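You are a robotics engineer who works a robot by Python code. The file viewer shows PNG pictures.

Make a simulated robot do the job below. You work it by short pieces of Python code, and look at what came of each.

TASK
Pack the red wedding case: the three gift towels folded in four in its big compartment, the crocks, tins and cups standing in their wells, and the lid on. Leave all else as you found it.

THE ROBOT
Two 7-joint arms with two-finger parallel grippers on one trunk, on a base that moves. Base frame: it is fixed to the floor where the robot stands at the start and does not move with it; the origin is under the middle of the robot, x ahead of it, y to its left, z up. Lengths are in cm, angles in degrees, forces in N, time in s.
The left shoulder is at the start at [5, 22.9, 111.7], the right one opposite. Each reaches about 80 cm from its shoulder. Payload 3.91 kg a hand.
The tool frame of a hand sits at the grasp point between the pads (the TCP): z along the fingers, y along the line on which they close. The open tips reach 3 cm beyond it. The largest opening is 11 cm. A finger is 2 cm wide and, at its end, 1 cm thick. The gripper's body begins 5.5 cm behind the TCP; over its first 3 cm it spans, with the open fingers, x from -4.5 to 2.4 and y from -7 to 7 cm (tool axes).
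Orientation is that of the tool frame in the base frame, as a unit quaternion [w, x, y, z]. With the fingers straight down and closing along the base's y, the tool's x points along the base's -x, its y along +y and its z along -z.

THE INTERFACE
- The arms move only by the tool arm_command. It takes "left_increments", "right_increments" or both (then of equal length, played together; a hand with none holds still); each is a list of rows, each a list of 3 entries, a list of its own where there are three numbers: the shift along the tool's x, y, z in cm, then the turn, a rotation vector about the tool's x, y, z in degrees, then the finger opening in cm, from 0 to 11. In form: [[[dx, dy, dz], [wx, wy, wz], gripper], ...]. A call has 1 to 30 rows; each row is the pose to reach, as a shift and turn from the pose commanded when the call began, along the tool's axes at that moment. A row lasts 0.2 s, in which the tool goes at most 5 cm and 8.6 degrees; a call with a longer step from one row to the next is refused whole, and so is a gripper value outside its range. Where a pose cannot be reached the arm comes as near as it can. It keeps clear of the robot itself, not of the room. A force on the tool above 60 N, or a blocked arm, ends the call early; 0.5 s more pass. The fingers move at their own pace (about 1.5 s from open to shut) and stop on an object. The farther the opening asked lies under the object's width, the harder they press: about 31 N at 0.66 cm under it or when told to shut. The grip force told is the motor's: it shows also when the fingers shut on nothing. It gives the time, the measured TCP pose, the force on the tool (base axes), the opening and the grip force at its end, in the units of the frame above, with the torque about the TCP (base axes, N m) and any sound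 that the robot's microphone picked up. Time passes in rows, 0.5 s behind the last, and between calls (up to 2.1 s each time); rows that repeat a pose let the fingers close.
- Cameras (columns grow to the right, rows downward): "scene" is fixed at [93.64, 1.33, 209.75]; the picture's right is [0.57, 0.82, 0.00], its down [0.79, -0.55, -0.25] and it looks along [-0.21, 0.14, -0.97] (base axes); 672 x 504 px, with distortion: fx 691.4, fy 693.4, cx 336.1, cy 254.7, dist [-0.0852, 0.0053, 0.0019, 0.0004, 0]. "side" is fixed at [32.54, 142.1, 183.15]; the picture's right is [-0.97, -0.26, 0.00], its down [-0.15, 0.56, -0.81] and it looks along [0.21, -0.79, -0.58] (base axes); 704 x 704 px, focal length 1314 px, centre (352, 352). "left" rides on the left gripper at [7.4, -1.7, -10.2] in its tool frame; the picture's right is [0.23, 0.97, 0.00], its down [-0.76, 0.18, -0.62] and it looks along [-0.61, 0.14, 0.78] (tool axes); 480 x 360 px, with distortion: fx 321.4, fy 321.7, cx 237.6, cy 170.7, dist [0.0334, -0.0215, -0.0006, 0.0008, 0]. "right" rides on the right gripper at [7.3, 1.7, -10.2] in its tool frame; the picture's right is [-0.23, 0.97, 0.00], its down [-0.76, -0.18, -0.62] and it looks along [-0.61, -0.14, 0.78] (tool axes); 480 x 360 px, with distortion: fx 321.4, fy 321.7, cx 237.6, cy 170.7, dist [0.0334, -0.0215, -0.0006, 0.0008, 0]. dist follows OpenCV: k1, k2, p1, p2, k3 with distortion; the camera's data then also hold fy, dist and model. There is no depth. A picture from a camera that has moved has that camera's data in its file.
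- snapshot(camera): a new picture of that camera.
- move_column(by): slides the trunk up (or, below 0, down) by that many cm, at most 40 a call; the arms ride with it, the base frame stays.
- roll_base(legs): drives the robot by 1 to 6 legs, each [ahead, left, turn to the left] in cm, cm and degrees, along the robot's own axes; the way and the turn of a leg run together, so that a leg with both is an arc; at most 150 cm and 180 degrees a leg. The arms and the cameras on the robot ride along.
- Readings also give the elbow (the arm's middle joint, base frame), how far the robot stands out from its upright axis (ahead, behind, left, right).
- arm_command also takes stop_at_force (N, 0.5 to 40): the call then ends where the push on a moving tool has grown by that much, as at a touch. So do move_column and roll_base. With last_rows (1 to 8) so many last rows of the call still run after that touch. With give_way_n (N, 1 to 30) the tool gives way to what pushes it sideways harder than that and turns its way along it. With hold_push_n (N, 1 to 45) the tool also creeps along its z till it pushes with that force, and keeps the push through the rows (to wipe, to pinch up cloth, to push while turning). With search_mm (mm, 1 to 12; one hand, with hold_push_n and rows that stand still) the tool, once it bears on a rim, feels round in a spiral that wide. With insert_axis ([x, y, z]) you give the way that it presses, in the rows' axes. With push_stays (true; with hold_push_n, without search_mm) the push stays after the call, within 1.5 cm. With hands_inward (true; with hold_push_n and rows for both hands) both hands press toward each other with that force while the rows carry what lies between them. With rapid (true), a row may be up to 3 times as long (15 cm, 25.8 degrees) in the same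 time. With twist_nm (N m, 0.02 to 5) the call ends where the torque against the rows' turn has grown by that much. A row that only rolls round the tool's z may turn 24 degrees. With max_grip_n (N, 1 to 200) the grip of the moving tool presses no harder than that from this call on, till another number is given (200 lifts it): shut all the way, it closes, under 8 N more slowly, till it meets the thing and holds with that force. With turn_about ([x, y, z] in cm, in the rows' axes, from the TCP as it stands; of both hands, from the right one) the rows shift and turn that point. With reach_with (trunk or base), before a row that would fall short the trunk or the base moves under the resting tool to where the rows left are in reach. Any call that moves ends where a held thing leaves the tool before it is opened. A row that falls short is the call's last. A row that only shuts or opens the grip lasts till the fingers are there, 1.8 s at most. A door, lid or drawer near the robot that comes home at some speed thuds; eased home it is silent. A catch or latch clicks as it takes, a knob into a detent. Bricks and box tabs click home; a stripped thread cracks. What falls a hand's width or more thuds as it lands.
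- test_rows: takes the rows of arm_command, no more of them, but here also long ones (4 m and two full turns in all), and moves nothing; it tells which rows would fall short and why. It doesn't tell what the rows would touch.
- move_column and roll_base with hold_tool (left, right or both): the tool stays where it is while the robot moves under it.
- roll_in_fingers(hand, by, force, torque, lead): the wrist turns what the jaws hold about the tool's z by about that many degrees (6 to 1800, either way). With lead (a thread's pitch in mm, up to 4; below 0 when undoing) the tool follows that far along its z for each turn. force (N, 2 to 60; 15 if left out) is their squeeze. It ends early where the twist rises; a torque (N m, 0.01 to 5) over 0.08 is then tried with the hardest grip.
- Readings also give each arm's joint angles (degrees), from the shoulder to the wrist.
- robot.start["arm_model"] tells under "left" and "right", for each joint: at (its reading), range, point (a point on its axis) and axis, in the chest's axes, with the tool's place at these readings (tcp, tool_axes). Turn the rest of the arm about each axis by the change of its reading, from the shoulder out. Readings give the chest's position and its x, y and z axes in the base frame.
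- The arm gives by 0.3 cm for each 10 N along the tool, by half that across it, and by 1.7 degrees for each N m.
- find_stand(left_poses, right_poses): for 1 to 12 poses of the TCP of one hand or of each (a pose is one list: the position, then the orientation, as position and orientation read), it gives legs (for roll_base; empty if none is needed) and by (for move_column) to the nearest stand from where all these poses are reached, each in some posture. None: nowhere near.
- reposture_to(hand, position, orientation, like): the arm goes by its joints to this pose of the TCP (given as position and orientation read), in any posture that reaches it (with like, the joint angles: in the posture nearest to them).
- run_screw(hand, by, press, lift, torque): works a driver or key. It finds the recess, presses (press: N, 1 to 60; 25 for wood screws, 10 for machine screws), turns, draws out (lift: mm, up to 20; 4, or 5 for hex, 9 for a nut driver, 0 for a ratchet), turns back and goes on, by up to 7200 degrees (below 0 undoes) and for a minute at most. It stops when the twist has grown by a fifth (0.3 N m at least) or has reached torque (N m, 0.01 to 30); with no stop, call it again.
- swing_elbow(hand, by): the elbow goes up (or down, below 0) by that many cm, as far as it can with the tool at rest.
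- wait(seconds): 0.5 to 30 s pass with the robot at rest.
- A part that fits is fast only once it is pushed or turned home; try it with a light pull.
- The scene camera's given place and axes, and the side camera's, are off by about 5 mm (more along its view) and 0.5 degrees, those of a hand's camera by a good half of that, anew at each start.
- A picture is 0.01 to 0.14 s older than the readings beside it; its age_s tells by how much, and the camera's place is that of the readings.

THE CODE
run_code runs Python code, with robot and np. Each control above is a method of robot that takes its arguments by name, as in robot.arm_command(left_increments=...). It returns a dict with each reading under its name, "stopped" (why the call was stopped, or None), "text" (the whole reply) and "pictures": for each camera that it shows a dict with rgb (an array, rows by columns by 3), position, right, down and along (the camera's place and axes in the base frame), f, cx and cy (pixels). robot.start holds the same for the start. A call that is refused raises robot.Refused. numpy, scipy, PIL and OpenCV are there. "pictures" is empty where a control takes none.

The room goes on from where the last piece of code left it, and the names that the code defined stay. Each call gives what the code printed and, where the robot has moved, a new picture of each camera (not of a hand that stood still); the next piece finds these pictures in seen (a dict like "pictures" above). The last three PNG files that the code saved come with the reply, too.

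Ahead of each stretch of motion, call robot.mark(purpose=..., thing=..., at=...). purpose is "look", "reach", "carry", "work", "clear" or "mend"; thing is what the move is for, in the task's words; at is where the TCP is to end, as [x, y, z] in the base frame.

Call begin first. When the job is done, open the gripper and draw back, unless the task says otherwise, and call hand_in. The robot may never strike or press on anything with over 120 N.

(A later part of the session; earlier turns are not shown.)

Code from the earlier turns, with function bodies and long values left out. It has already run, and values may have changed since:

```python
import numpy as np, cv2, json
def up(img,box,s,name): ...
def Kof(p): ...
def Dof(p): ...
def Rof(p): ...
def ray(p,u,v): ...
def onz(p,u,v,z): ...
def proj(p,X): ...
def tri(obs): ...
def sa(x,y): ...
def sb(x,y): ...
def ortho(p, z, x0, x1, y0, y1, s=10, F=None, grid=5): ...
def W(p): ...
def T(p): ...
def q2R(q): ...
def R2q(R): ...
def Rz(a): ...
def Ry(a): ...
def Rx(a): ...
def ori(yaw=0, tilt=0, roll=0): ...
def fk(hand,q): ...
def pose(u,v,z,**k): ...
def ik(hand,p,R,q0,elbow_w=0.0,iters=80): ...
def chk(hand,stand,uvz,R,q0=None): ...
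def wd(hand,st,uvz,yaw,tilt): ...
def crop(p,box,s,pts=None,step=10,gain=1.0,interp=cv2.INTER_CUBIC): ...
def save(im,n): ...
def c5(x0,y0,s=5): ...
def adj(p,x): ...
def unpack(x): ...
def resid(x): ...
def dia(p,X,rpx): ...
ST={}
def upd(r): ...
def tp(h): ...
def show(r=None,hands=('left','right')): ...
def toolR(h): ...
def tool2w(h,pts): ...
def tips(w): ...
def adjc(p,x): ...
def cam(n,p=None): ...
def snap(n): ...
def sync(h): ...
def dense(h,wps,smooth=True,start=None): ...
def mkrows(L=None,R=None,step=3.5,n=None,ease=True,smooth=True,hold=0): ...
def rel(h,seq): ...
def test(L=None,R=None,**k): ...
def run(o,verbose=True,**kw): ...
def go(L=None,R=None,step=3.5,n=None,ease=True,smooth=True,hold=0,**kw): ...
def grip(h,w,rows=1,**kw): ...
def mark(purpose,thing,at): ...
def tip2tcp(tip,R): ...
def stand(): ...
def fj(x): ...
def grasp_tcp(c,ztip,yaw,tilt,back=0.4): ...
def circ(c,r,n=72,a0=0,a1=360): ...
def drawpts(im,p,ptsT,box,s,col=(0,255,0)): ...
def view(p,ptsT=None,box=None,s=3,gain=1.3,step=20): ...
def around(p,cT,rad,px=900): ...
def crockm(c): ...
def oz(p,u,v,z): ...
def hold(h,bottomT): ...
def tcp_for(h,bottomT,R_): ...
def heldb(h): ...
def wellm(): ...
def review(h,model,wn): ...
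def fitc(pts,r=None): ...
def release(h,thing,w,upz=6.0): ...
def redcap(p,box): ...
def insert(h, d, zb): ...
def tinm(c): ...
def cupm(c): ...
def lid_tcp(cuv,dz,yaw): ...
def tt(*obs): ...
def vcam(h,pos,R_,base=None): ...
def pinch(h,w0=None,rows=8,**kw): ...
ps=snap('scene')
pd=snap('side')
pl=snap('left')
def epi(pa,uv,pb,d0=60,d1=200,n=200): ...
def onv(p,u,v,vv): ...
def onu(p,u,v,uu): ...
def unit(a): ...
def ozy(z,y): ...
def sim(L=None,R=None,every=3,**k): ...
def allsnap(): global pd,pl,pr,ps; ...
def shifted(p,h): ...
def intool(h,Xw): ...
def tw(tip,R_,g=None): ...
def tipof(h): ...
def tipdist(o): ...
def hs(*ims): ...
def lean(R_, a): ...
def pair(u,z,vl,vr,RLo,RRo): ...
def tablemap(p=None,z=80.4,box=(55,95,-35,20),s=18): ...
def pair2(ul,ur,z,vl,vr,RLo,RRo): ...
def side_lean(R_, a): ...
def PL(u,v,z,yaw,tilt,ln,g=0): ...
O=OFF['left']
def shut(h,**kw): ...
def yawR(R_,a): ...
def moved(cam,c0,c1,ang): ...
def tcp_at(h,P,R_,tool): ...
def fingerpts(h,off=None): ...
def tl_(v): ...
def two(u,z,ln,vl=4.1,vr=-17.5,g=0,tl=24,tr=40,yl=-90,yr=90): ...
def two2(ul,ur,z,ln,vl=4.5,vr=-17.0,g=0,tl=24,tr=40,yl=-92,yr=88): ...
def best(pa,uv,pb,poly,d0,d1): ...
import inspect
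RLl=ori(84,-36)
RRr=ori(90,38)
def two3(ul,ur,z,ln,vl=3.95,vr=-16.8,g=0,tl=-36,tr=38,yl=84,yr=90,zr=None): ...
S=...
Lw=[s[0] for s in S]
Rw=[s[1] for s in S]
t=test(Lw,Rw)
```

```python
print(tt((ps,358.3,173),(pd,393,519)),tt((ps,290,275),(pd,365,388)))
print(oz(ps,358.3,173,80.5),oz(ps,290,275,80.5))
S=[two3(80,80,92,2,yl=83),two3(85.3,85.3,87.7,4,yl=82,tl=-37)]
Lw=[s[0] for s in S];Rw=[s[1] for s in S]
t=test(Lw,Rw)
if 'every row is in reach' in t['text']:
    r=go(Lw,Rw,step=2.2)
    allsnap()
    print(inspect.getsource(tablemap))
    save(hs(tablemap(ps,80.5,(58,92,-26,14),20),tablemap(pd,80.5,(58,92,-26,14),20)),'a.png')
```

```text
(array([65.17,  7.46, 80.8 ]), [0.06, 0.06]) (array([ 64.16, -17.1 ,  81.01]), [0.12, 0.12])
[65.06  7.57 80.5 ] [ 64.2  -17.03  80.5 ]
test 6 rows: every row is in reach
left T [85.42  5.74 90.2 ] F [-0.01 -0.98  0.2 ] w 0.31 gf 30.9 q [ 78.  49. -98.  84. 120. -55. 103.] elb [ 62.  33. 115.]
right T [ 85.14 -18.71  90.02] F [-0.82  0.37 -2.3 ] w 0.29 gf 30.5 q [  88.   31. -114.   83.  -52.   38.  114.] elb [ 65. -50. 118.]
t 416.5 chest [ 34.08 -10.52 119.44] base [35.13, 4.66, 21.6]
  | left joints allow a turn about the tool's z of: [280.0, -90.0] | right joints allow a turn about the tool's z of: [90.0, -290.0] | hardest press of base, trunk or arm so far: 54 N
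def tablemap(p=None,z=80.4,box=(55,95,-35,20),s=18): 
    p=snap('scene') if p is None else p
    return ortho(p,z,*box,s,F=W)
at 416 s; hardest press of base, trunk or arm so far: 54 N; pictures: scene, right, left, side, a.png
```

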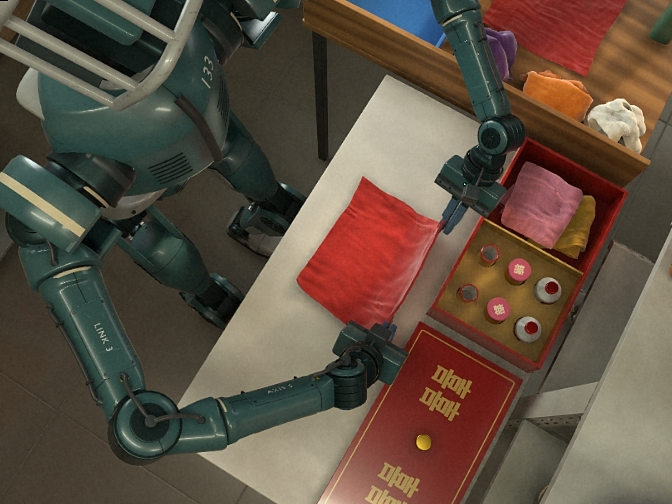

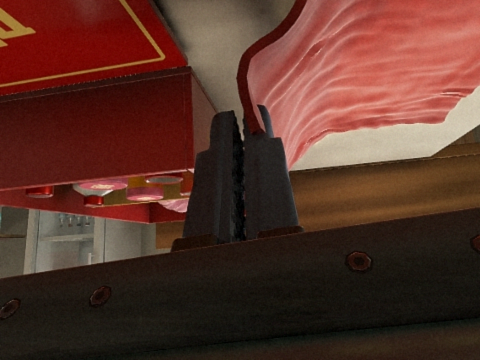

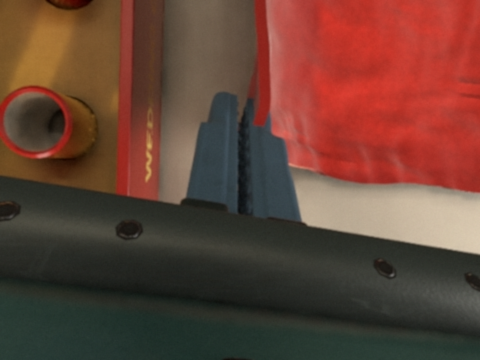

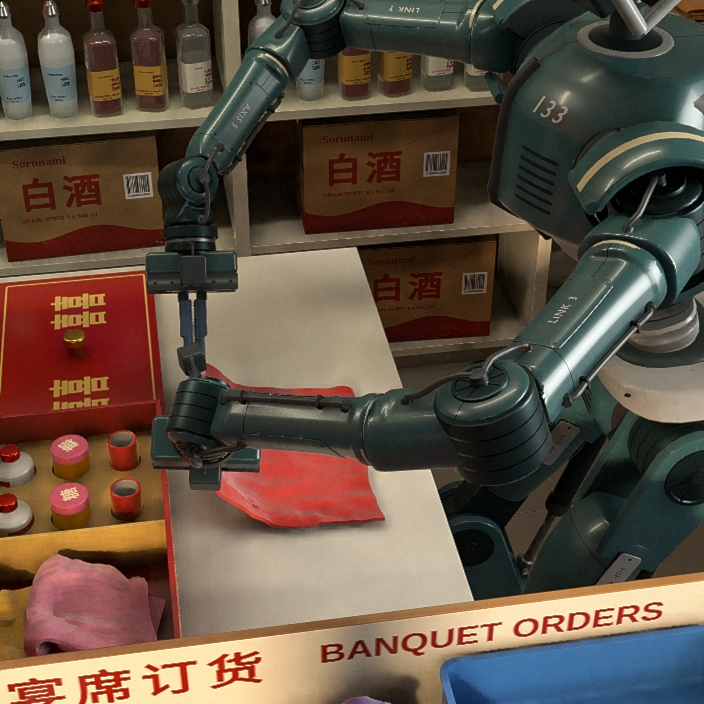

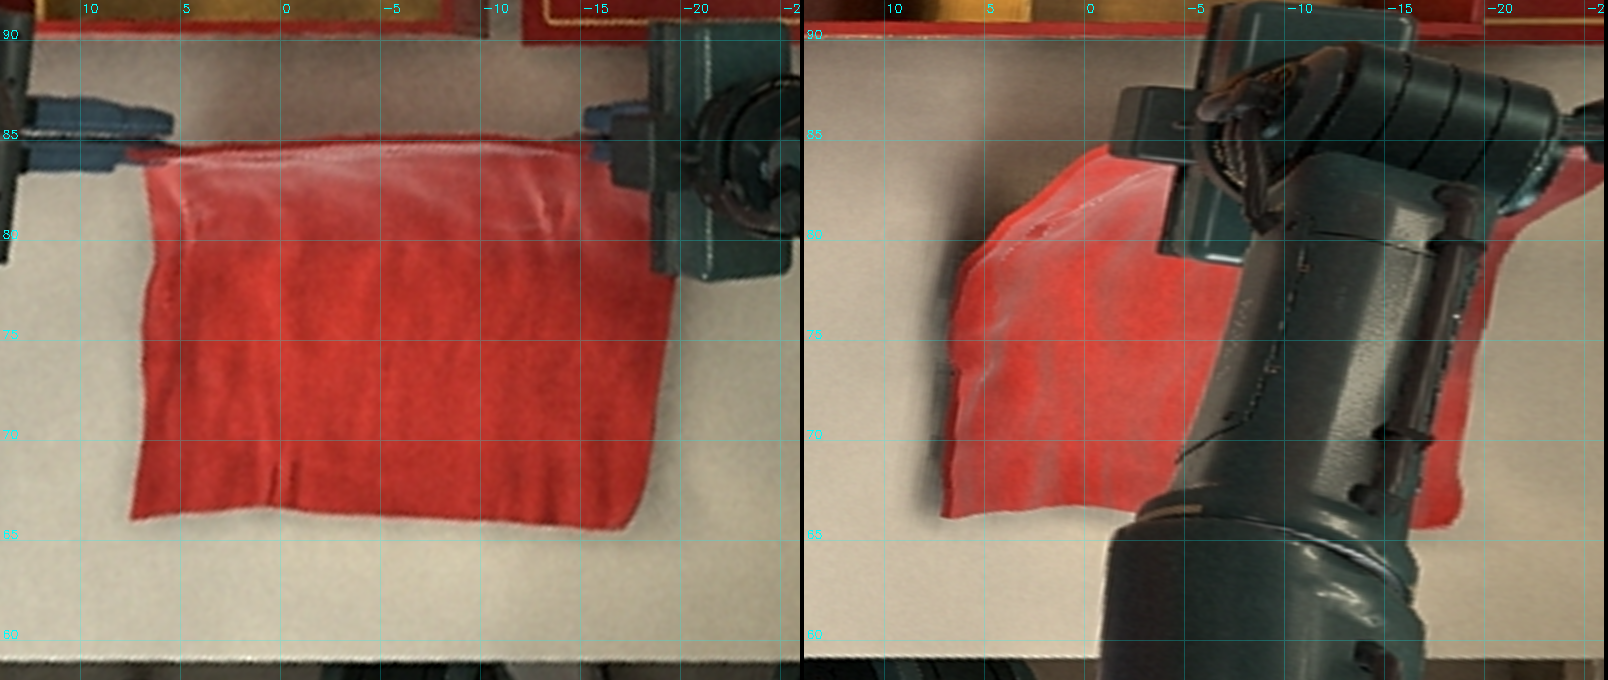

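```python
S=[two3(81,80.6,89.8,6,4.3,-16.45,yl=82,tl=-37),two3(76.2,75.4,89,13,4.8,-15.95,yl=82,tl=-37),two3(72.2,71.3,85.7,20,5.15,-15.6,yl=82,tl=-37,yr=89),two3(69.4,68.4,82.1,23,5.3,-15.45,yl=82,tl=-37,yr=88)]
Lw=[s[0] for s in S];Rw=[s[1] for s in S]
sim(Lw,Rw,step=2.2);t=test(Lw,Rw);print(tipdist(mkrows(Lw,Rw,step=2.2)))
# lowest points of gripper body at the end
for P,R_,g in (Lw[-1],Rw[-1]):
    print(np.array([P+T(R_@np.array([x,y,-5.5])) for x in(-4.5,2.4) for y in (-7,7)]).round(1), (P+T(R_@np.array([7.4,0,-10.2]))).round(1))
```

```text
l 2 [81.  6. 92.] q [ 63.  57. -76.  98. 105. -60. 113.] el [ 58.  36. 112.] wr [ 81.  17. 107.] 0.0 0.0
l 5 [75.  7. 91.] q [ 58.  68. -78. 116.  94. -47. 117.] el [ 53.  40. 113.] wr [ 73.  18. 106.] 0.0 0.0
l 8 [70.  7. 87.] q [ 40.  73. -73. 123.  77. -35. 121.] el [ 49.  41. 111.] wr [ 66.  18. 101.] 0.0 0.0
l 10 [69.  7. 84.] q [ 23.  72. -61. 124.  69. -34. 120.] el [ 47.  41. 109.] wr [64. 18. 99.] 0.0 0.0
r 2 [ 81. -18.  92.] q [  83.   40. -104.   98.  -74.   40.  132.] el [ 62. -53. 116.] wr [ 79. -30. 107.] 0.0 0.0
r 5 [ 74. -18.  91.] q [  22.   28.  -34.  116. -122.   79.  131.] el [ 49. -48.  94.] wr [ 70. -29. 106.] 0.0 0.0
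r 8 [ 69. -17.  87.] q [  10.   35.  -40.  124. -134.   64.  132.] el [ 43. -50.  94.] wr [ 64. -29. 100.] 0.0 0.0
r 10 [ 67. -17.  84.] q [   4.   34.  -39.  124. -139.   59.  129.] el [ 40. -50.  93.] wr [ 61. -29.  98.] 0.0 0.1
test 8 rows: every row is in reach
[20.8 20.8 20.8 20.8 20.8 20.8 20.8 20.8 20.8 20.8 20.8]
[[75.3 13.  89. ]
 [62.5 14.9 83.6]
 [73.   7.5 92.6]
 [60.2  9.4 87.1]] [63.8  7.3 96. ]
[[ 71.1 -17.4  93.5]
 [ 58.2 -16.9  88.1]
 [ 72.6 -22.8  89.5]
 [ 59.7 -22.3  84.1]] [ 65.7 -29.4  87.3]
at 416 s; hardest press of base, trunk or arm so far: 54 N; pictures: scene, side
```

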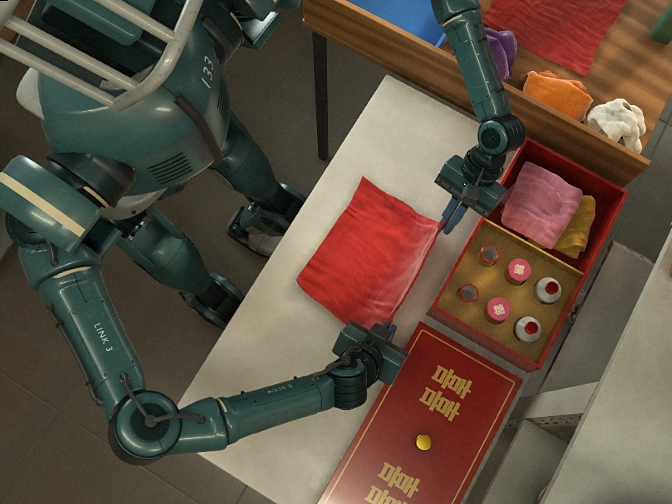

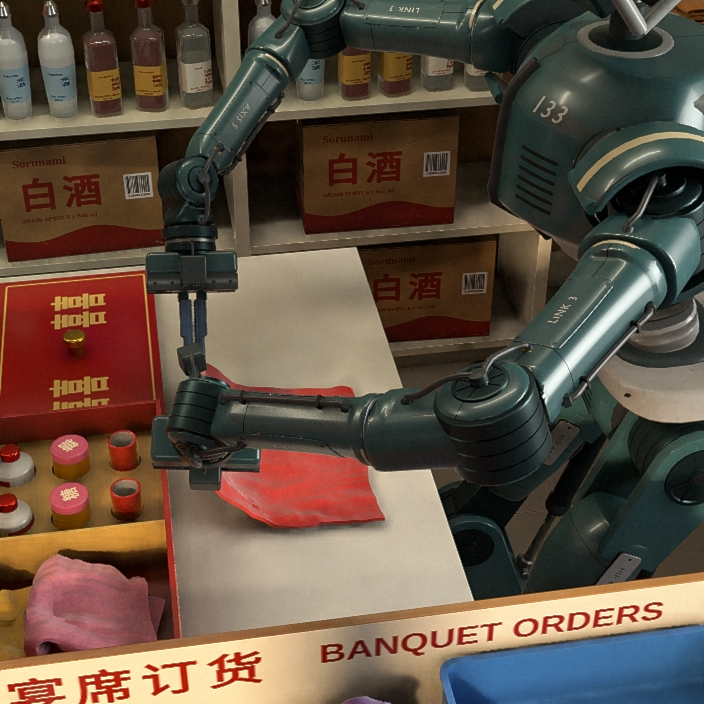

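```python
mark('work','red towel: first fold',Lw[-1][0])
r=go(Lw[:3],Rw[:3],step=2.2)
el=T(np.array(ST['left_elbow']));print(el)
allsnap()
save(hs(tablemap(ps,80.5,(58,92,-26,14),20),tablemap(pd,80.5,(58,92,-26,14),20)),'a.png')
```

```text
left T [71.7   7.03 88.11] F [ 0.13 -1.16  0.2 ] w 0.29 gf 31.0 q [  75.   72. -108.  122.   84.  -29.  122.] elb [ 52.  41. 116.]
right T [ 70.49 -17.54  87.92] F [-0.74  0.56 -2.4 ] w 0.29 gf 31.4 q [  70.   49. -105.  123. -134.   32.  172.] elb [ 57. -57. 112.]
t 418.9 chest [ 34.08 -10.52 119.46] base [35.13, 4.66, 21.6]
  | left joints allow a turn about the tool's z of: [290.0, -50.0] | right joints allow a turn about the tool's z of: [70.0, -360.0] | hardest press of base, trunk or arm so far: 54 N
[ 52.37  40.5  115.88]
at 419 s; hardest press of base, trunk or arm so far: 54 N; pictures: scene, right, left, side, a.png
```

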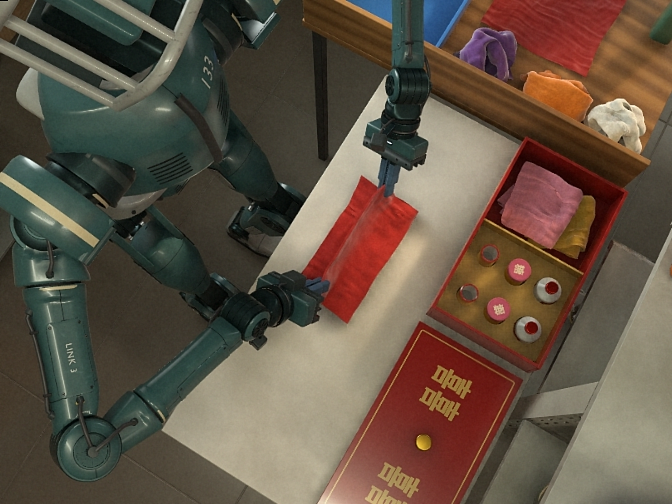

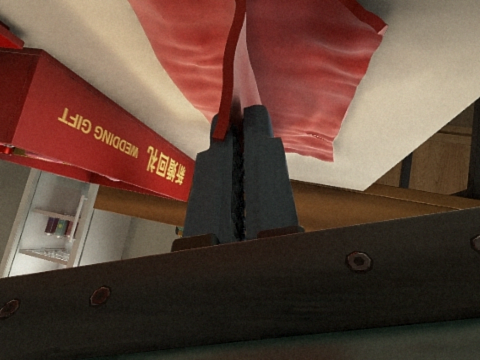

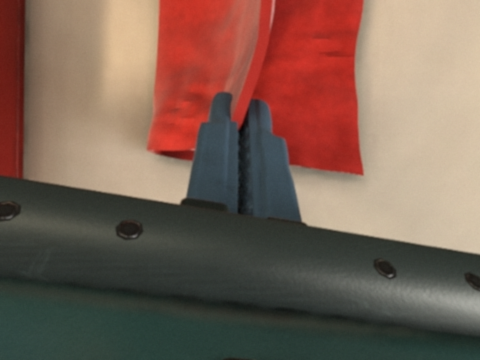

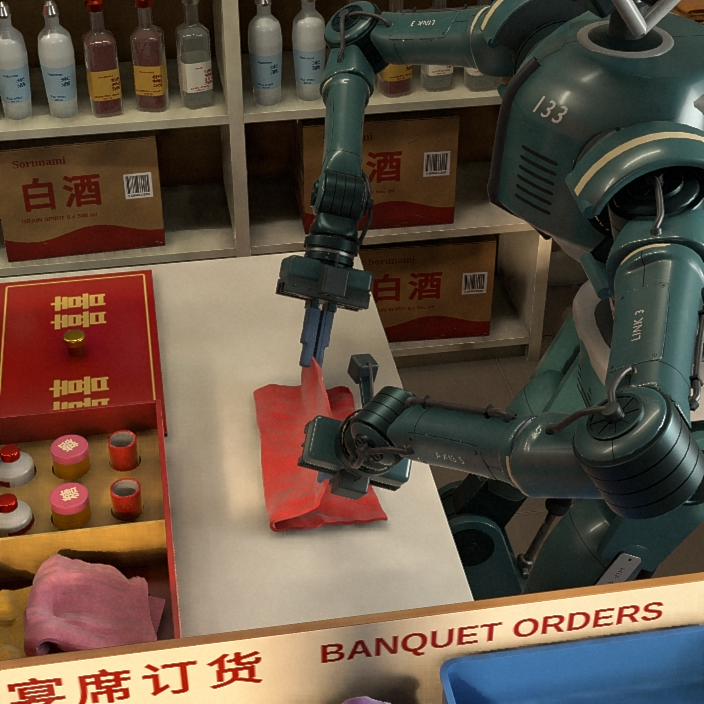

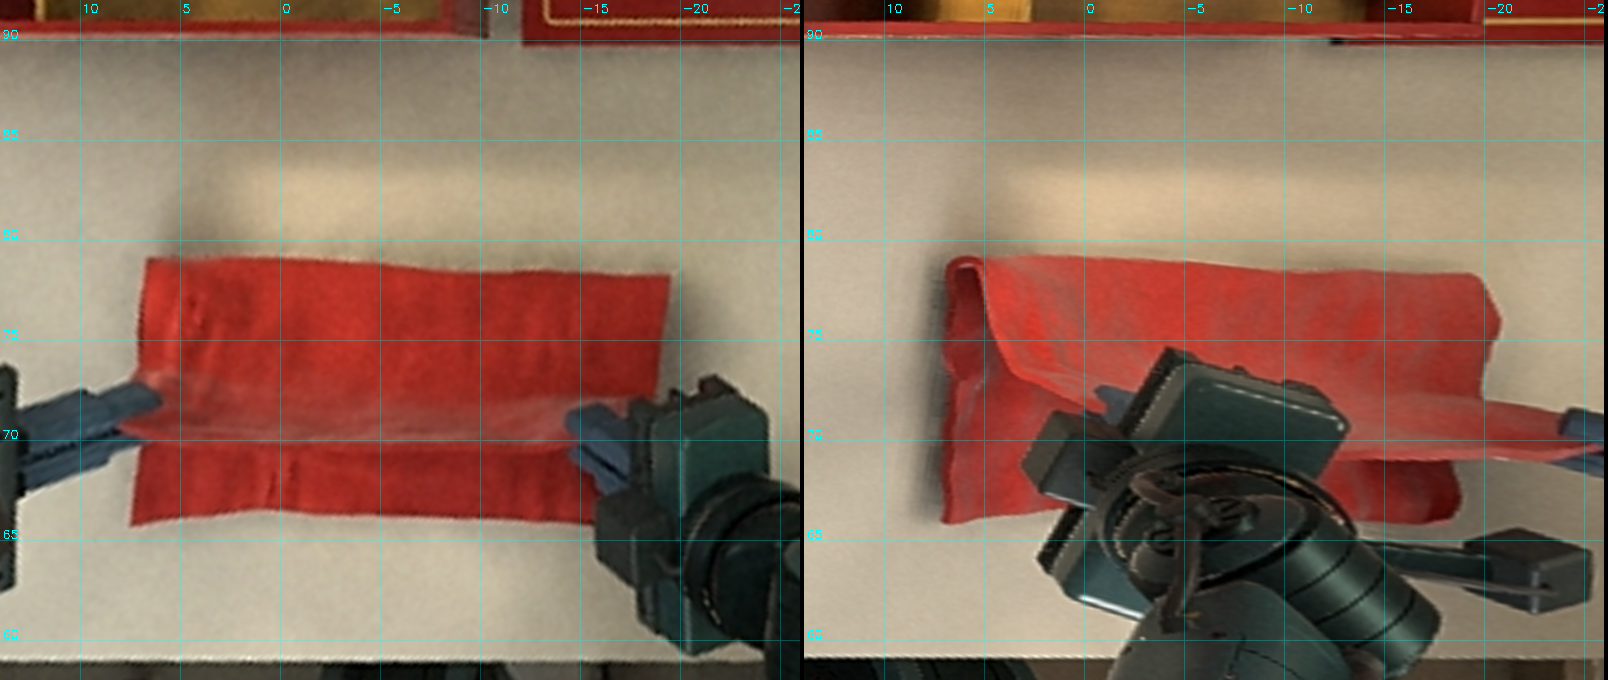

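```python
E=two3(68.5,68.3,82.0,22,5.3,-15.45,yl=82,tl=-37,yr=91)
M=two3(70.1,69.6,83.6,21.5,5.25,-15.5,yl=82,tl=-37,yr=90)
t=test([M[0],E[0]],[M[1],E[1]])
if 'every row is in reach' in t['text']:
    r=go([M[0],E[0]],[M[1],E[1]],step=1.5)
    allsnap()
    save(hs(tablemap(ps,80.7,(58,92,-26,14),20),tablemap(pd,80.7,(58,92,-26,14),20)),'a.png')
```

```text
test 3 rows: every row is in reach
left T [67.89  7.18 84.37] F [ 0.33 -0.48 -0.1 ] w 0.29 gf 31.2 q [  68.   74. -111.  125.   68.  -22.  130.] elb [ 51.  41. 115.]
right T [ 67.46 -17.36  84.18] F [-0.77  0.24 -2.  ] w 0.29 gf 30.5 q [  54.   50.  -97.  124. -145.   35.  169.] elb [ 54. -57. 107.]
t 420.4 chest [ 34.1  -10.5  119.31] base [35.13, 4.66, 21.6]
  | left joints allow a turn about the tool's z of: [330.0, -40.0] | right joints allow a turn about the tool's z of: [70.0, -360.0] | hardest press of base, trunk or arm so far: 54 N
at 420 s; hardest press of base, trunk or arm so far: 54 N; pictures: scene, right, left, side, a.png
```

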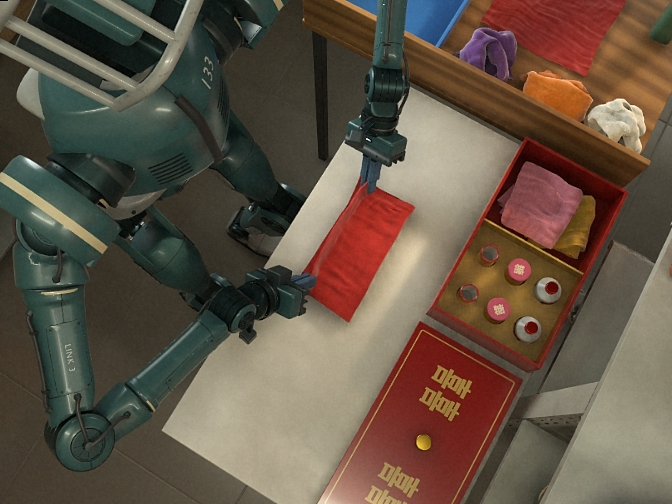

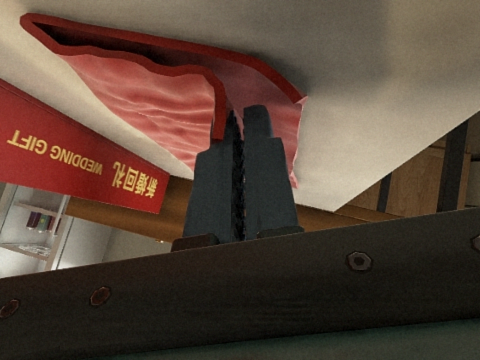

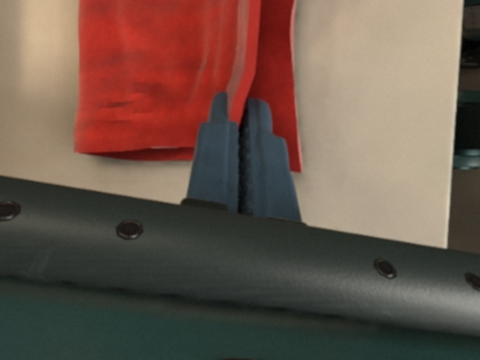

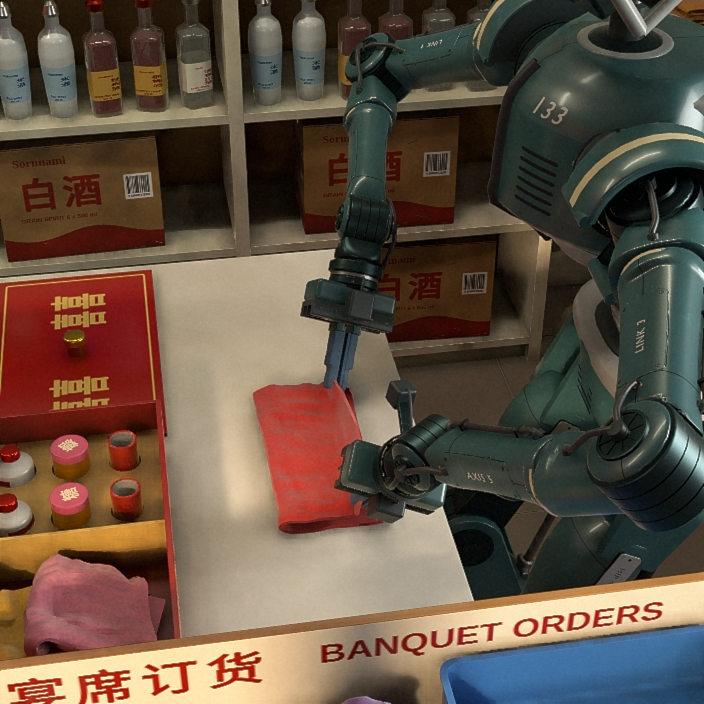

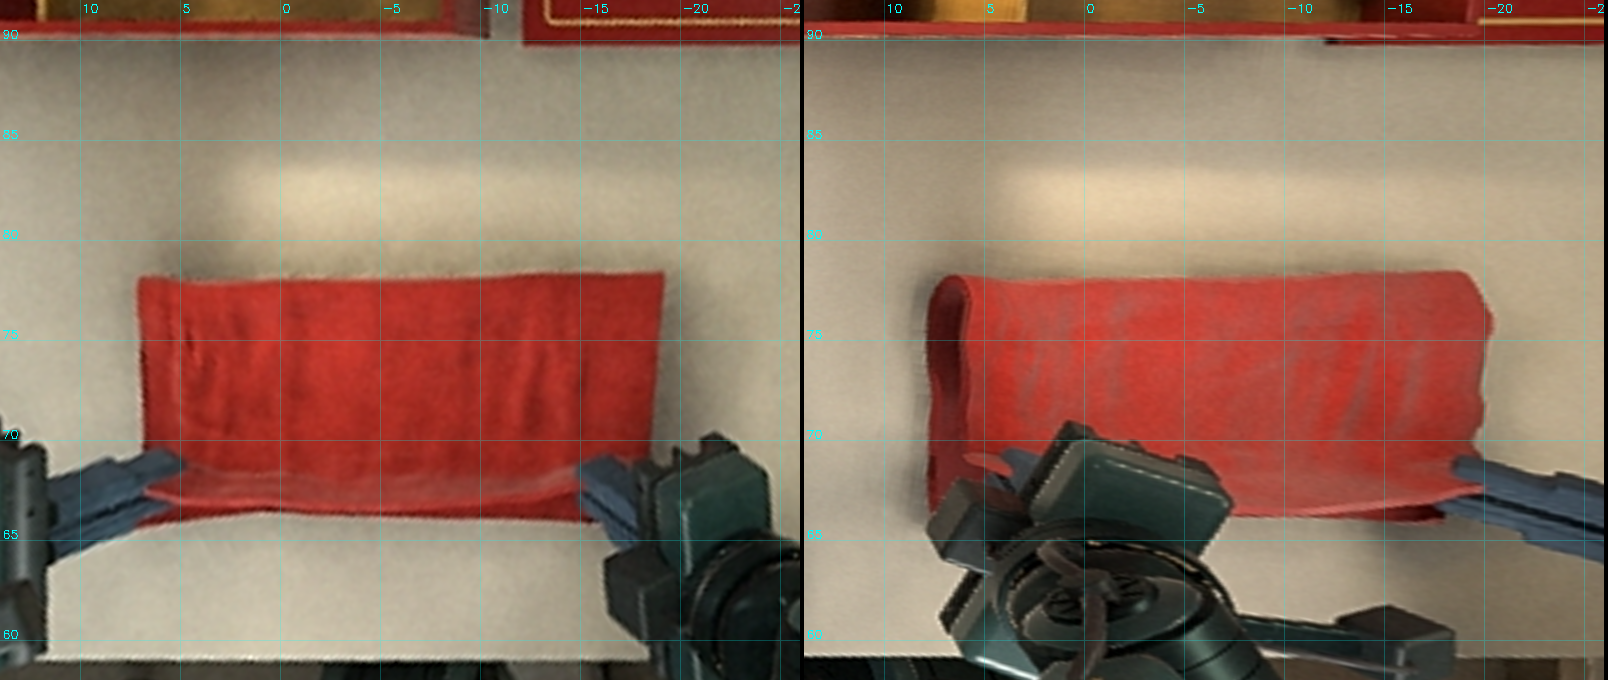

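```python
Rl0=E[0][1];Rr0=E[1][1]
tl0=np.array([68.5,5.3,82.0]);tr0=np.array([68.3,-15.45,82.0])
mark('clear','red towel',tl0+np.array([0,3,12]))
r=go([tw(tl0+[-0.3,0,0.1],Rl0,2.4)],[tw(tr0+[-0.3,0,0.1],Rr0,2.4)],n=3,ease=False,verbose=False)
Lw=[tw(tl0+[-1.6,1.2,1.3],Rl0,2.4),tw(tl0+[-2.2,2.6,4.2],Rl0,2.6),tw((69,5.5,93),lean(ori(62,-24),12),3.5)]
Rw=[tw(tr0+[-1.6,-1.2,1.3],Rr0,2.4),tw(tr0+[-2.2,-2.6,4.2],Rr0,2.6),tw((68,-24,93),lean(ori(80,30),12),3.5)]
t=test(Lw,Rw)
if 'every row is in reach' in t['text']:
    r=go(Lw,Rw,step=2.2)
    allsnap()
    save(hs(tablemap(ps,80.7,(58,92,-26,14),20),tablemap(pd,80.7,(58,92,-26,14),20)),'a.png')
```

```text
test 7 rows: every row is in reach
left T [69.06  6.64 95.85] F [-0.03 -0.31  0.1 ] w 3.56 gf 0.1 q [ 87.  68. -99. 130.  90. -63. 122.] elb [ 55.  40. 118.]
right T [ 67.2  -25.58  95.49] F [-0.68  0.2  -1.9 ] w 3.59 gf 0.1 q [  55.   66.  -72.  138. -114.   57.  165.] elb [ 49. -62. 112.]
t 423.7 chest [ 34.1  -10.48 119.38] base [35.13, 4.66, 21.6]
  | left joints allow a turn about the tool's z of: [290.0, -50.0] | right joints allow a turn about the tool's z of: [10.0, -360.0] | hardest press of base, trunk or arm so far: 54 N
at 424 s; hardest press of base, trunk or arm so far: 54 N; pictures: scene, right, left, side, a.png
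```

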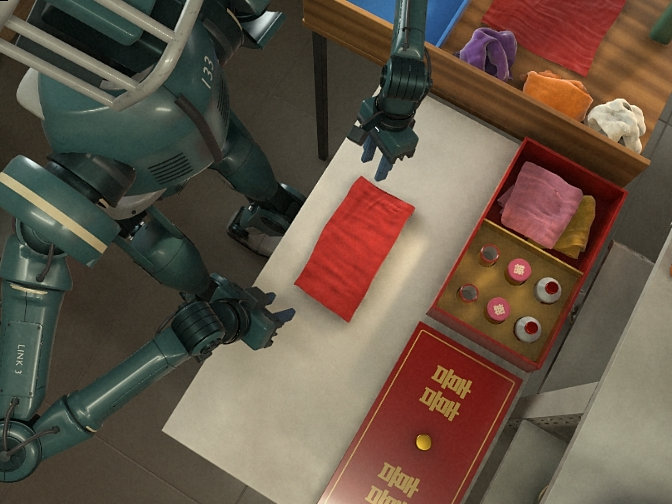

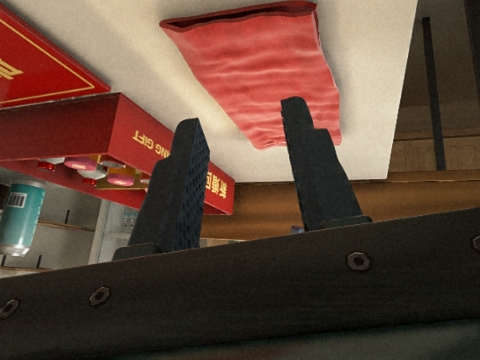

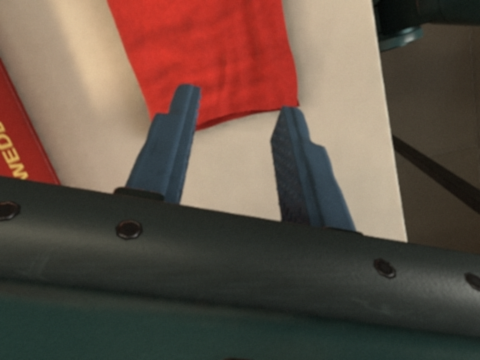

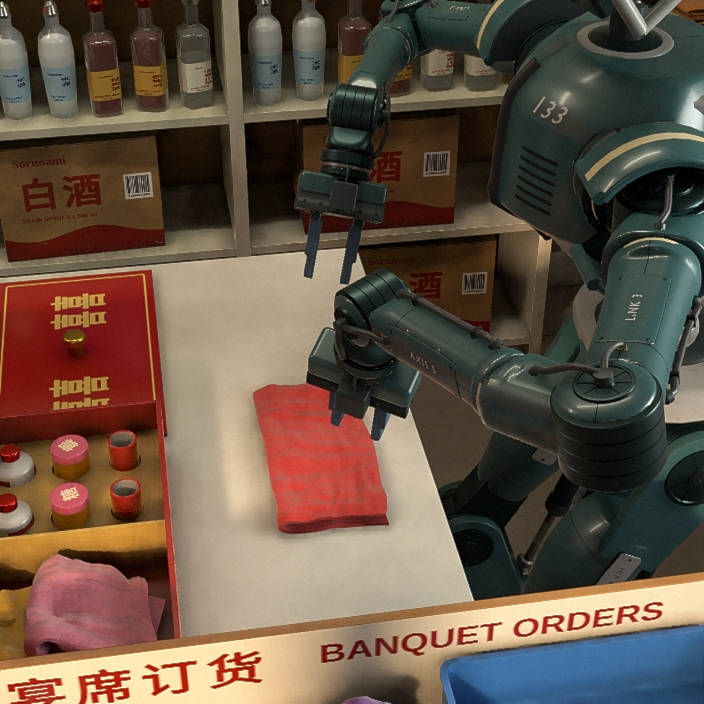

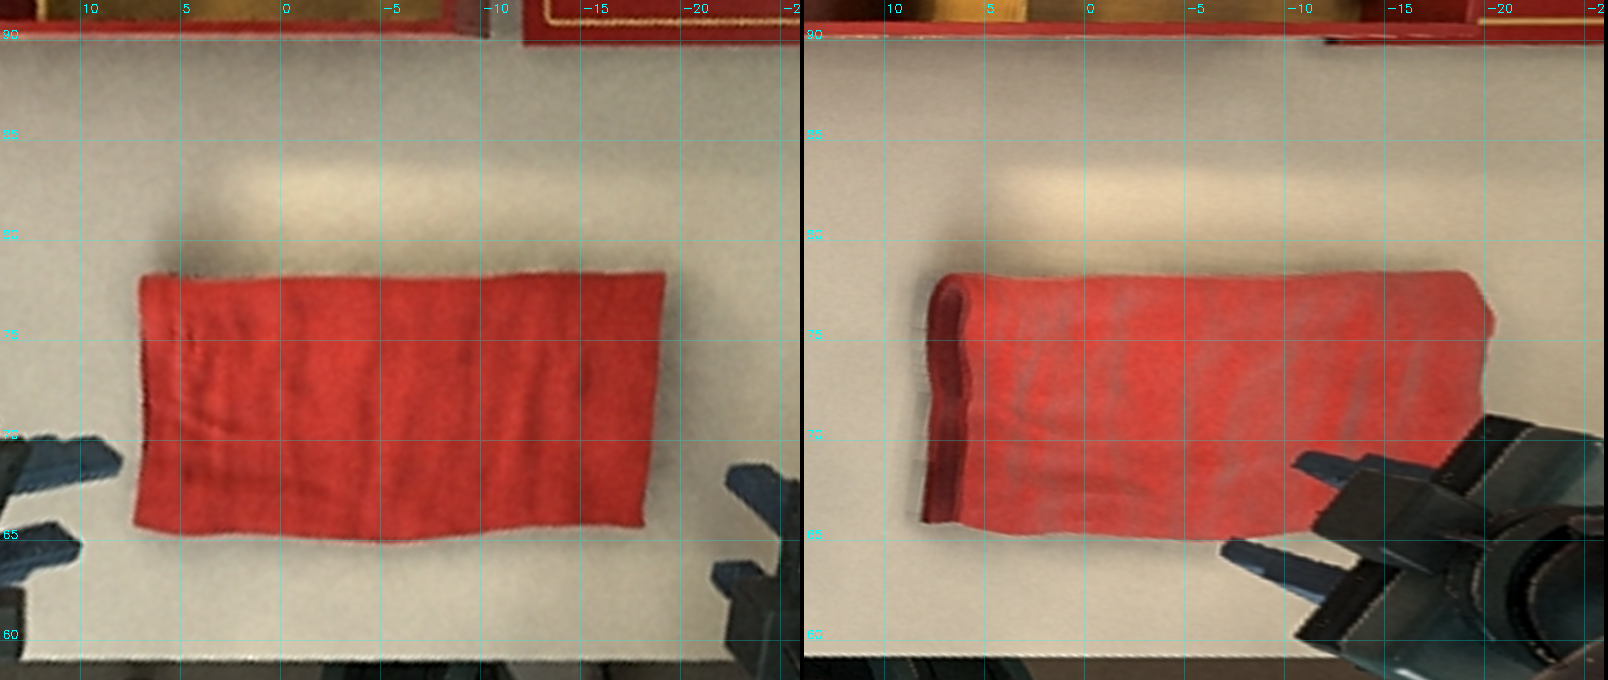

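```python
Rm=ori(-1,8)
c=np.array([71.9,-5.85,0])+O
Lw=[tw((70.5,1.0,92.5),lean(ori(32,-8),9),4.6),tw((c[0]-0.2,c[1]+0.6,87.2),ori(4,7),5.2),tw((c[0],c[1],82.6),Rm,5.2)]
sim(Lw,step=3);t=test(Lw)
if 'every row is in reach' in t['text']:
    mark('reach','red towel: middle of the strip',tw((c[0],c[1],80.3),Rm)[0])
    r=go(Lw,step=3)
    allsnap()
    im=tablemap(ps,80.7,(58,92,-26,14),20)
    save(hs(im,crop(pl,(0,0,480,360),2,step=0)),'a.png')
    q=shifted(pl,'left')
```

```text
l 2 [70.  5. 96.] q [ 79.  59. -89. 128.  85. -74. 119.] el [ 59.  37. 116.] wr [ 70.   9. 114.] 0.0 0.0
l 5 [70.  1. 96.] q [ 85.  47. -95. 126.  81. -81. 115.] el [ 64.  32. 117.] wr [ 70.   3. 114.] 0.0 0.0
l 8 [71. -3. 93.] q [ 85.  35. -99. 121.  75. -81. 106.] el [ 67.  27. 117.] wr [ 69.  -3. 112.] 0.0 0.0
l 11 [71. -5. 87.] q [  76.   29. -102.  116.   63.  -80.   95.] el [ 68.  24. 112.] wr [ 68.  -5. 106.] 0.0 0.0
l 12 [71. -6. 86.] q [  73.   28. -101.  114.   60.  -79.   93.] el [ 68.  24. 111.] wr [ 68.  -5. 104.] 0.0 0.0
test 12 rows: every row is in reach
left T [71.1  -5.42 85.54] F [-0.45  0.21 -0.1 ] w 5.17 gf 0.0 q [  83.   26. -112.  114.   65.  -71.   97.] elb [ 69.  23. 115.]
t 426.8 chest [ 34.09 -10.5  119.36] base [35.13, 4.66, 21.6]
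  | left joints allow a turn about the tool's z of: [280.0, -120.0] | hardest press of base, trunk or arm so far: 54 N
at 427 s; hardest press of base, trunk or arm so far: 54 N; pictures: scene, left, side, a.png
```

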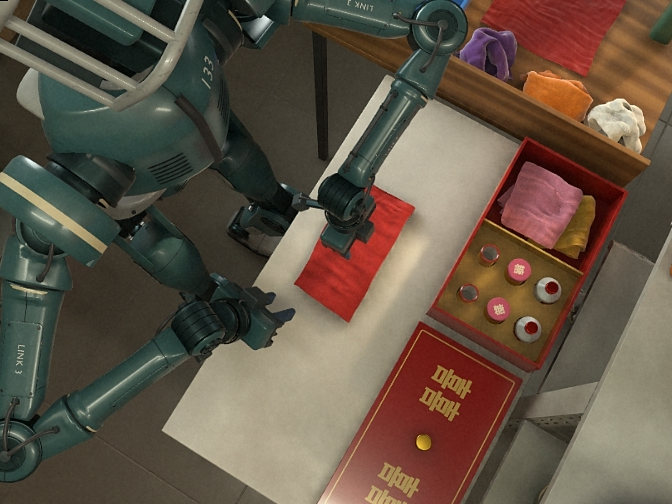

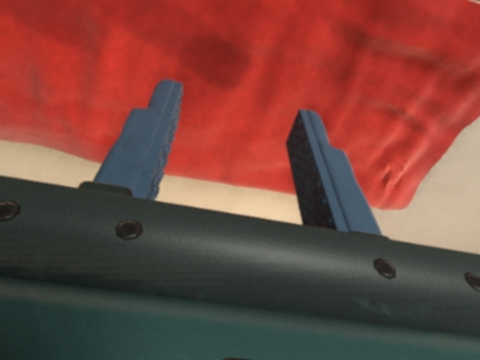

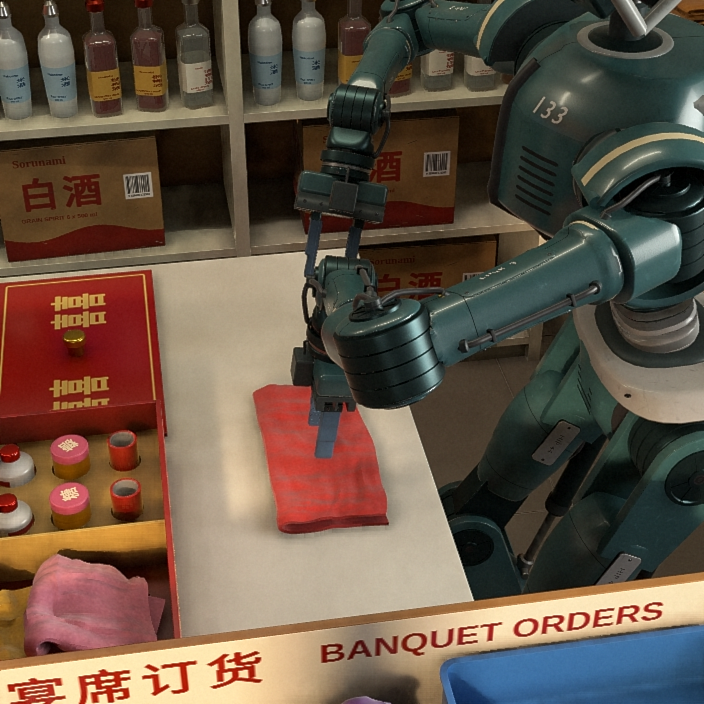

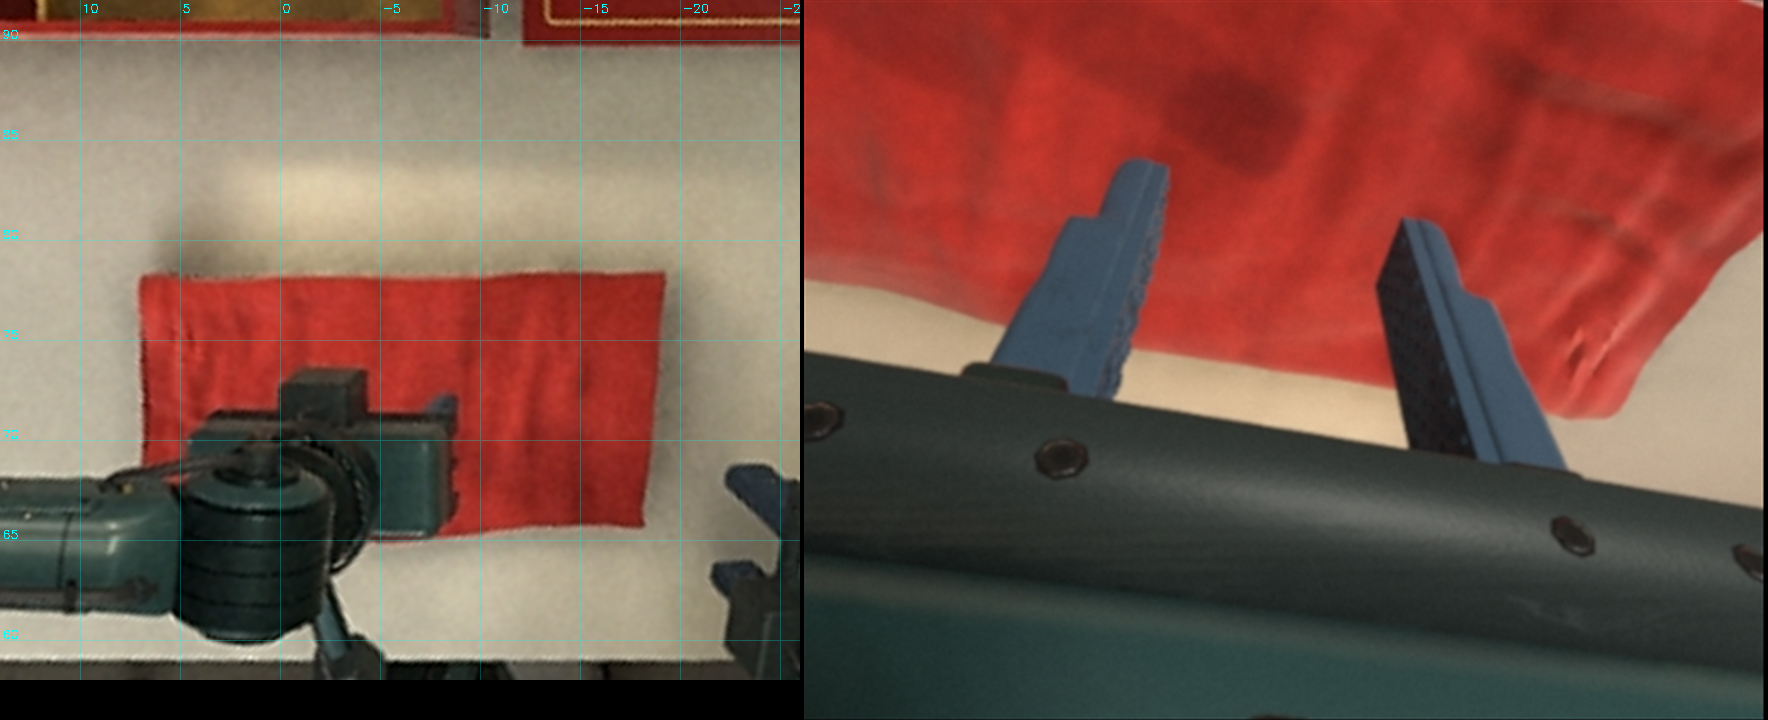

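```python
r=go([tw((c[0],c[1]-0.1,79.9),Rm,5.2)],n=6,ease=False,stop_at_force=4)
print(tipof('left'))
mark('work','red towel: pinch the middle',tp('left'))
r=shut('left',hold_push_n=7,max_grip_n=200)
print(tipof('left'))
allsnap()
save(hs(crop(pd,(230,360,420,550),4,gain=1.3),crop(pl,(0,0,480,360),2,step=0)),'a.png')
```

```text
STOPPED: stopped in row 6 (left hand): the force on the tool changed by as much as was asked; the commanded pose now lies on the row's line, as far along as the tool got
left T [71.16 -5.5  83.48] F [-0.24  0.44  2.5 ] w 5.17 gf 0.0 q [  81.   25. -114.  112.   63.  -69.   97.] elb [ 69.  22. 114.]
t 428.6 chest [ 34.06 -10.5  119.36] base [35.13, 4.66, 21.6]
  | left joints allow a turn about the tool's z of: [280.0, -140.0] | hardest press of base, trunk or arm so far: 54 N | stopped in row 6 (left hand): the force on the tool changed by as much as was asked; the commanded pose now lies on the row's line, as far along as the tool got
[71.57 -5.51 80.51]
left T [71.19 -5.47 83.38] F [-0.29  0.57  7.3 ] w 0.88 gf 27.0 q [  81.   25. -114.  112.   62.  -69.   98.] elb [ 69.  22. 114.]
t 431.0 chest [ 34.05 -10.5  119.36] base [35.13, 4.66, 21.6]
  | left joints allow a turn about the tool's z of: [280.0, -140.0] | hardest press of base, trunk or arm so far: 54 N
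[71.63 -5.48 80.41]
at 431 s; hardest press of base, trunk or arm so far: 54 N; pictures: scene, left, side, a.png
```

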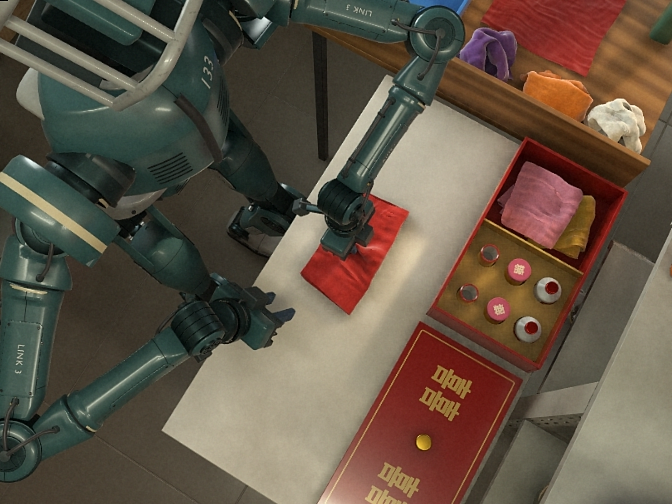

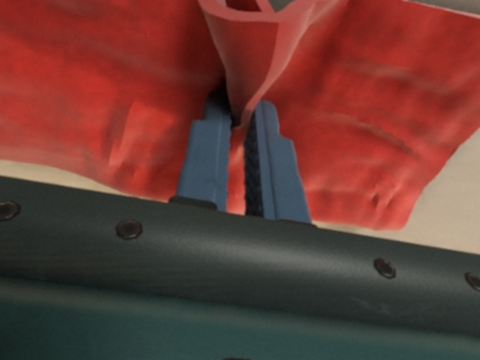

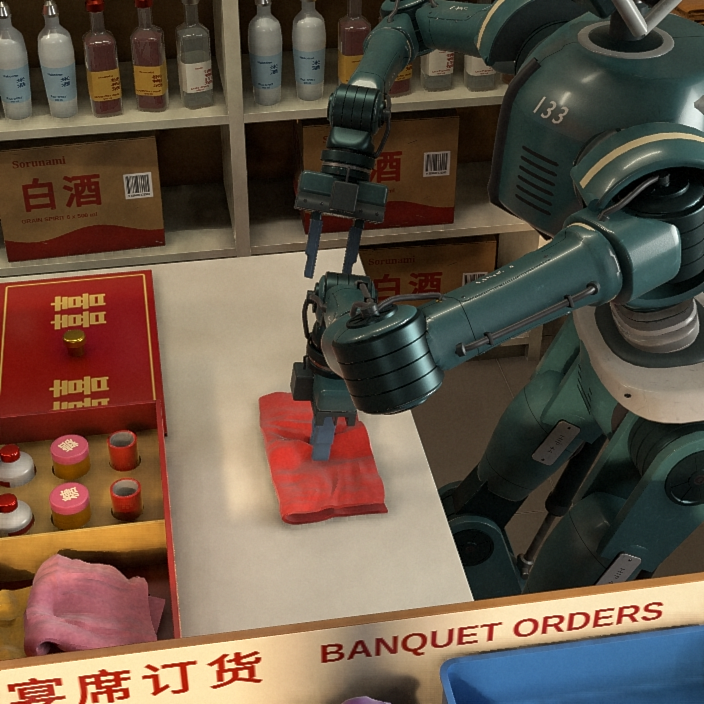

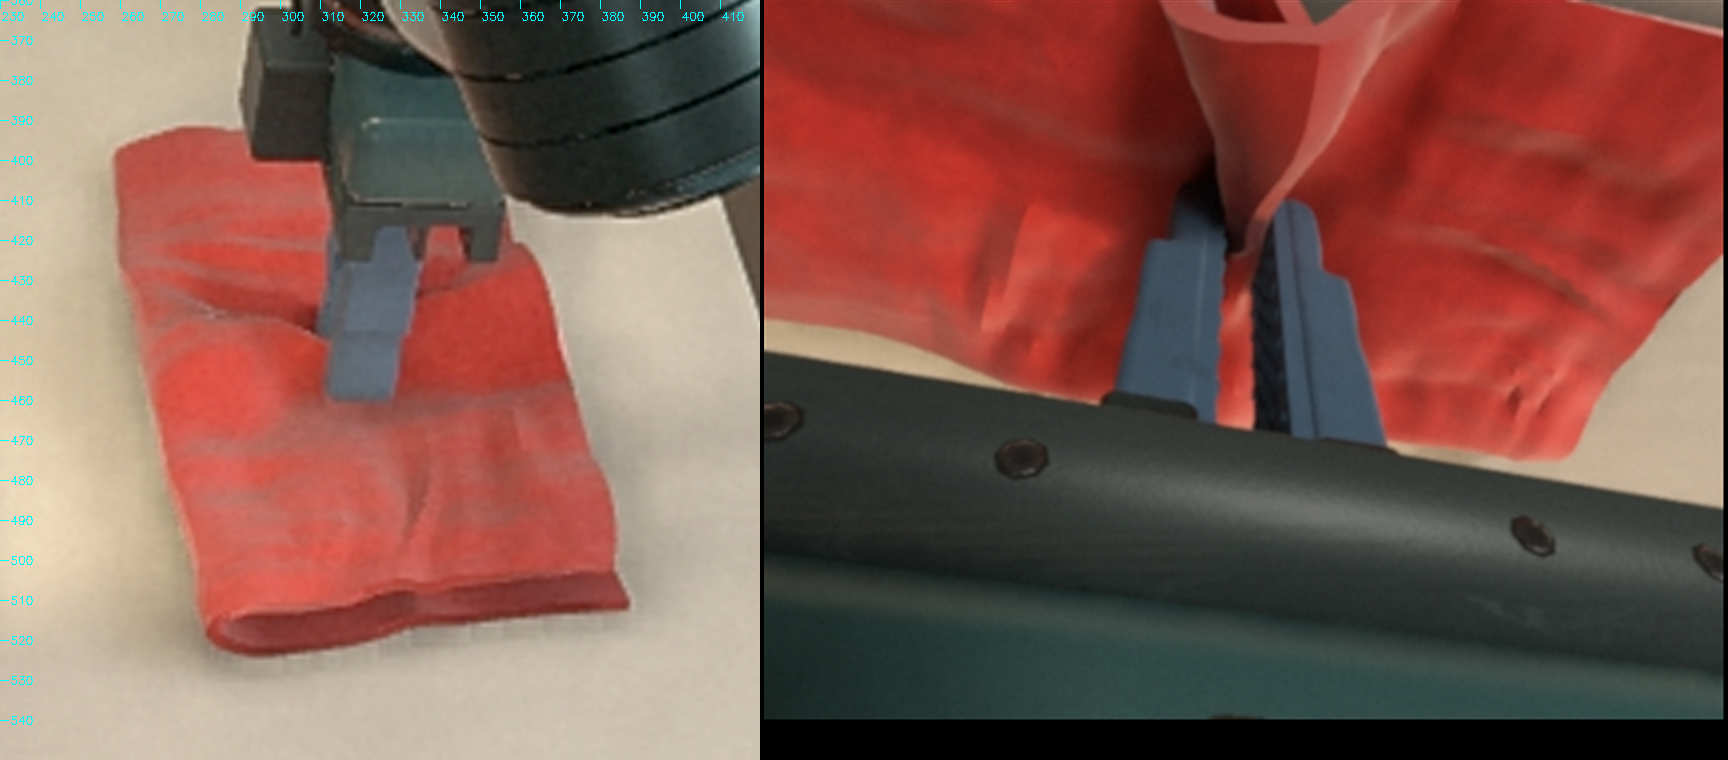

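```python
save(hs(tablemap(ps,85,(86,114,6,32),26),tablemap(pd,85,(86,114,6,32),26)),'a.png')
t0=tipof('left')
C=[tw(t0+[0,0,6],Rm,0),tw(t0+[0.5,0.5,13],Rm,0),PL(76,0,99,15,9,0),PL(79,9,100,55,10,0),PL(82,17,99.5,84,10,0),PL(86.5,19.4,97.6,88,10,0),PL(91.5,19.5,95.6,88,10,0),PL(96,19.5,93.4,88,10,4)]
D=[PL(100,19.1,90.6,88,10,10),PL(103.2,18.9,88,88,10,15),PL(106,18.8,85.8,88,10,22)]
sim(C+D,step=3,every=4);test(C+D)
```

```text
l 3 [71. -5. 94.] q [  87.   30. -100.  119.   73.  -82.   94.] el [ 69.  24. 117.] wr [ 69.  -5. 112.] 0.0 0.0
l 7 [ 75.   1. 102.] q [ 103.   39. -102.  118.   88.  -83.   98.] el [ 66.  29. 125.] wr [ 73.  -0. 121.] 0.0 0.0
l 11 [ 77.   6. 103.] q [ 106.   44. -105.  116.   90.  -86.  113.] el [ 64.  31. 126.] wr [ 75.   4. 122.] 0.0 0.0
l 15 [ 79.  12. 103.] q [ 108.   50. -108.  111.   91.  -88.  127.] el [ 62.  34. 125.] wr [ 78.   9. 122.] 0.0 0.0
l 19 [ 83.  18. 102.] q [ 106.   53. -110.   98.   91.  -89.  132.] el [ 61.  35. 124.] wr [ 83.  15. 120.] 0.0 0.0
l 23 [95. 19. 97.] q [  92.   38. -101.   65.   85.  -83.  118.] el [ 67.  29. 120.] wr [ 94.  16. 115.] 0.0 0.0
l 27 [104.  19.  89.] q [ 75.  26. -81.  40.  62. -66. 112.] el [ 69.  22. 112.] wr [ 97.  15. 107.] 0.0 0.0
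l 28 [105.  19.  89.] q [ 73.  24. -78.  38.  59. -63. 112.] el [ 69.  22. 111.] wr [ 97.  15. 106.] 0.0 0.0
test 25 rows: every row is in reach
at 431 s; hardest press of base, trunk or arm so far: 54 N; pictures: scene, side, a.png
```

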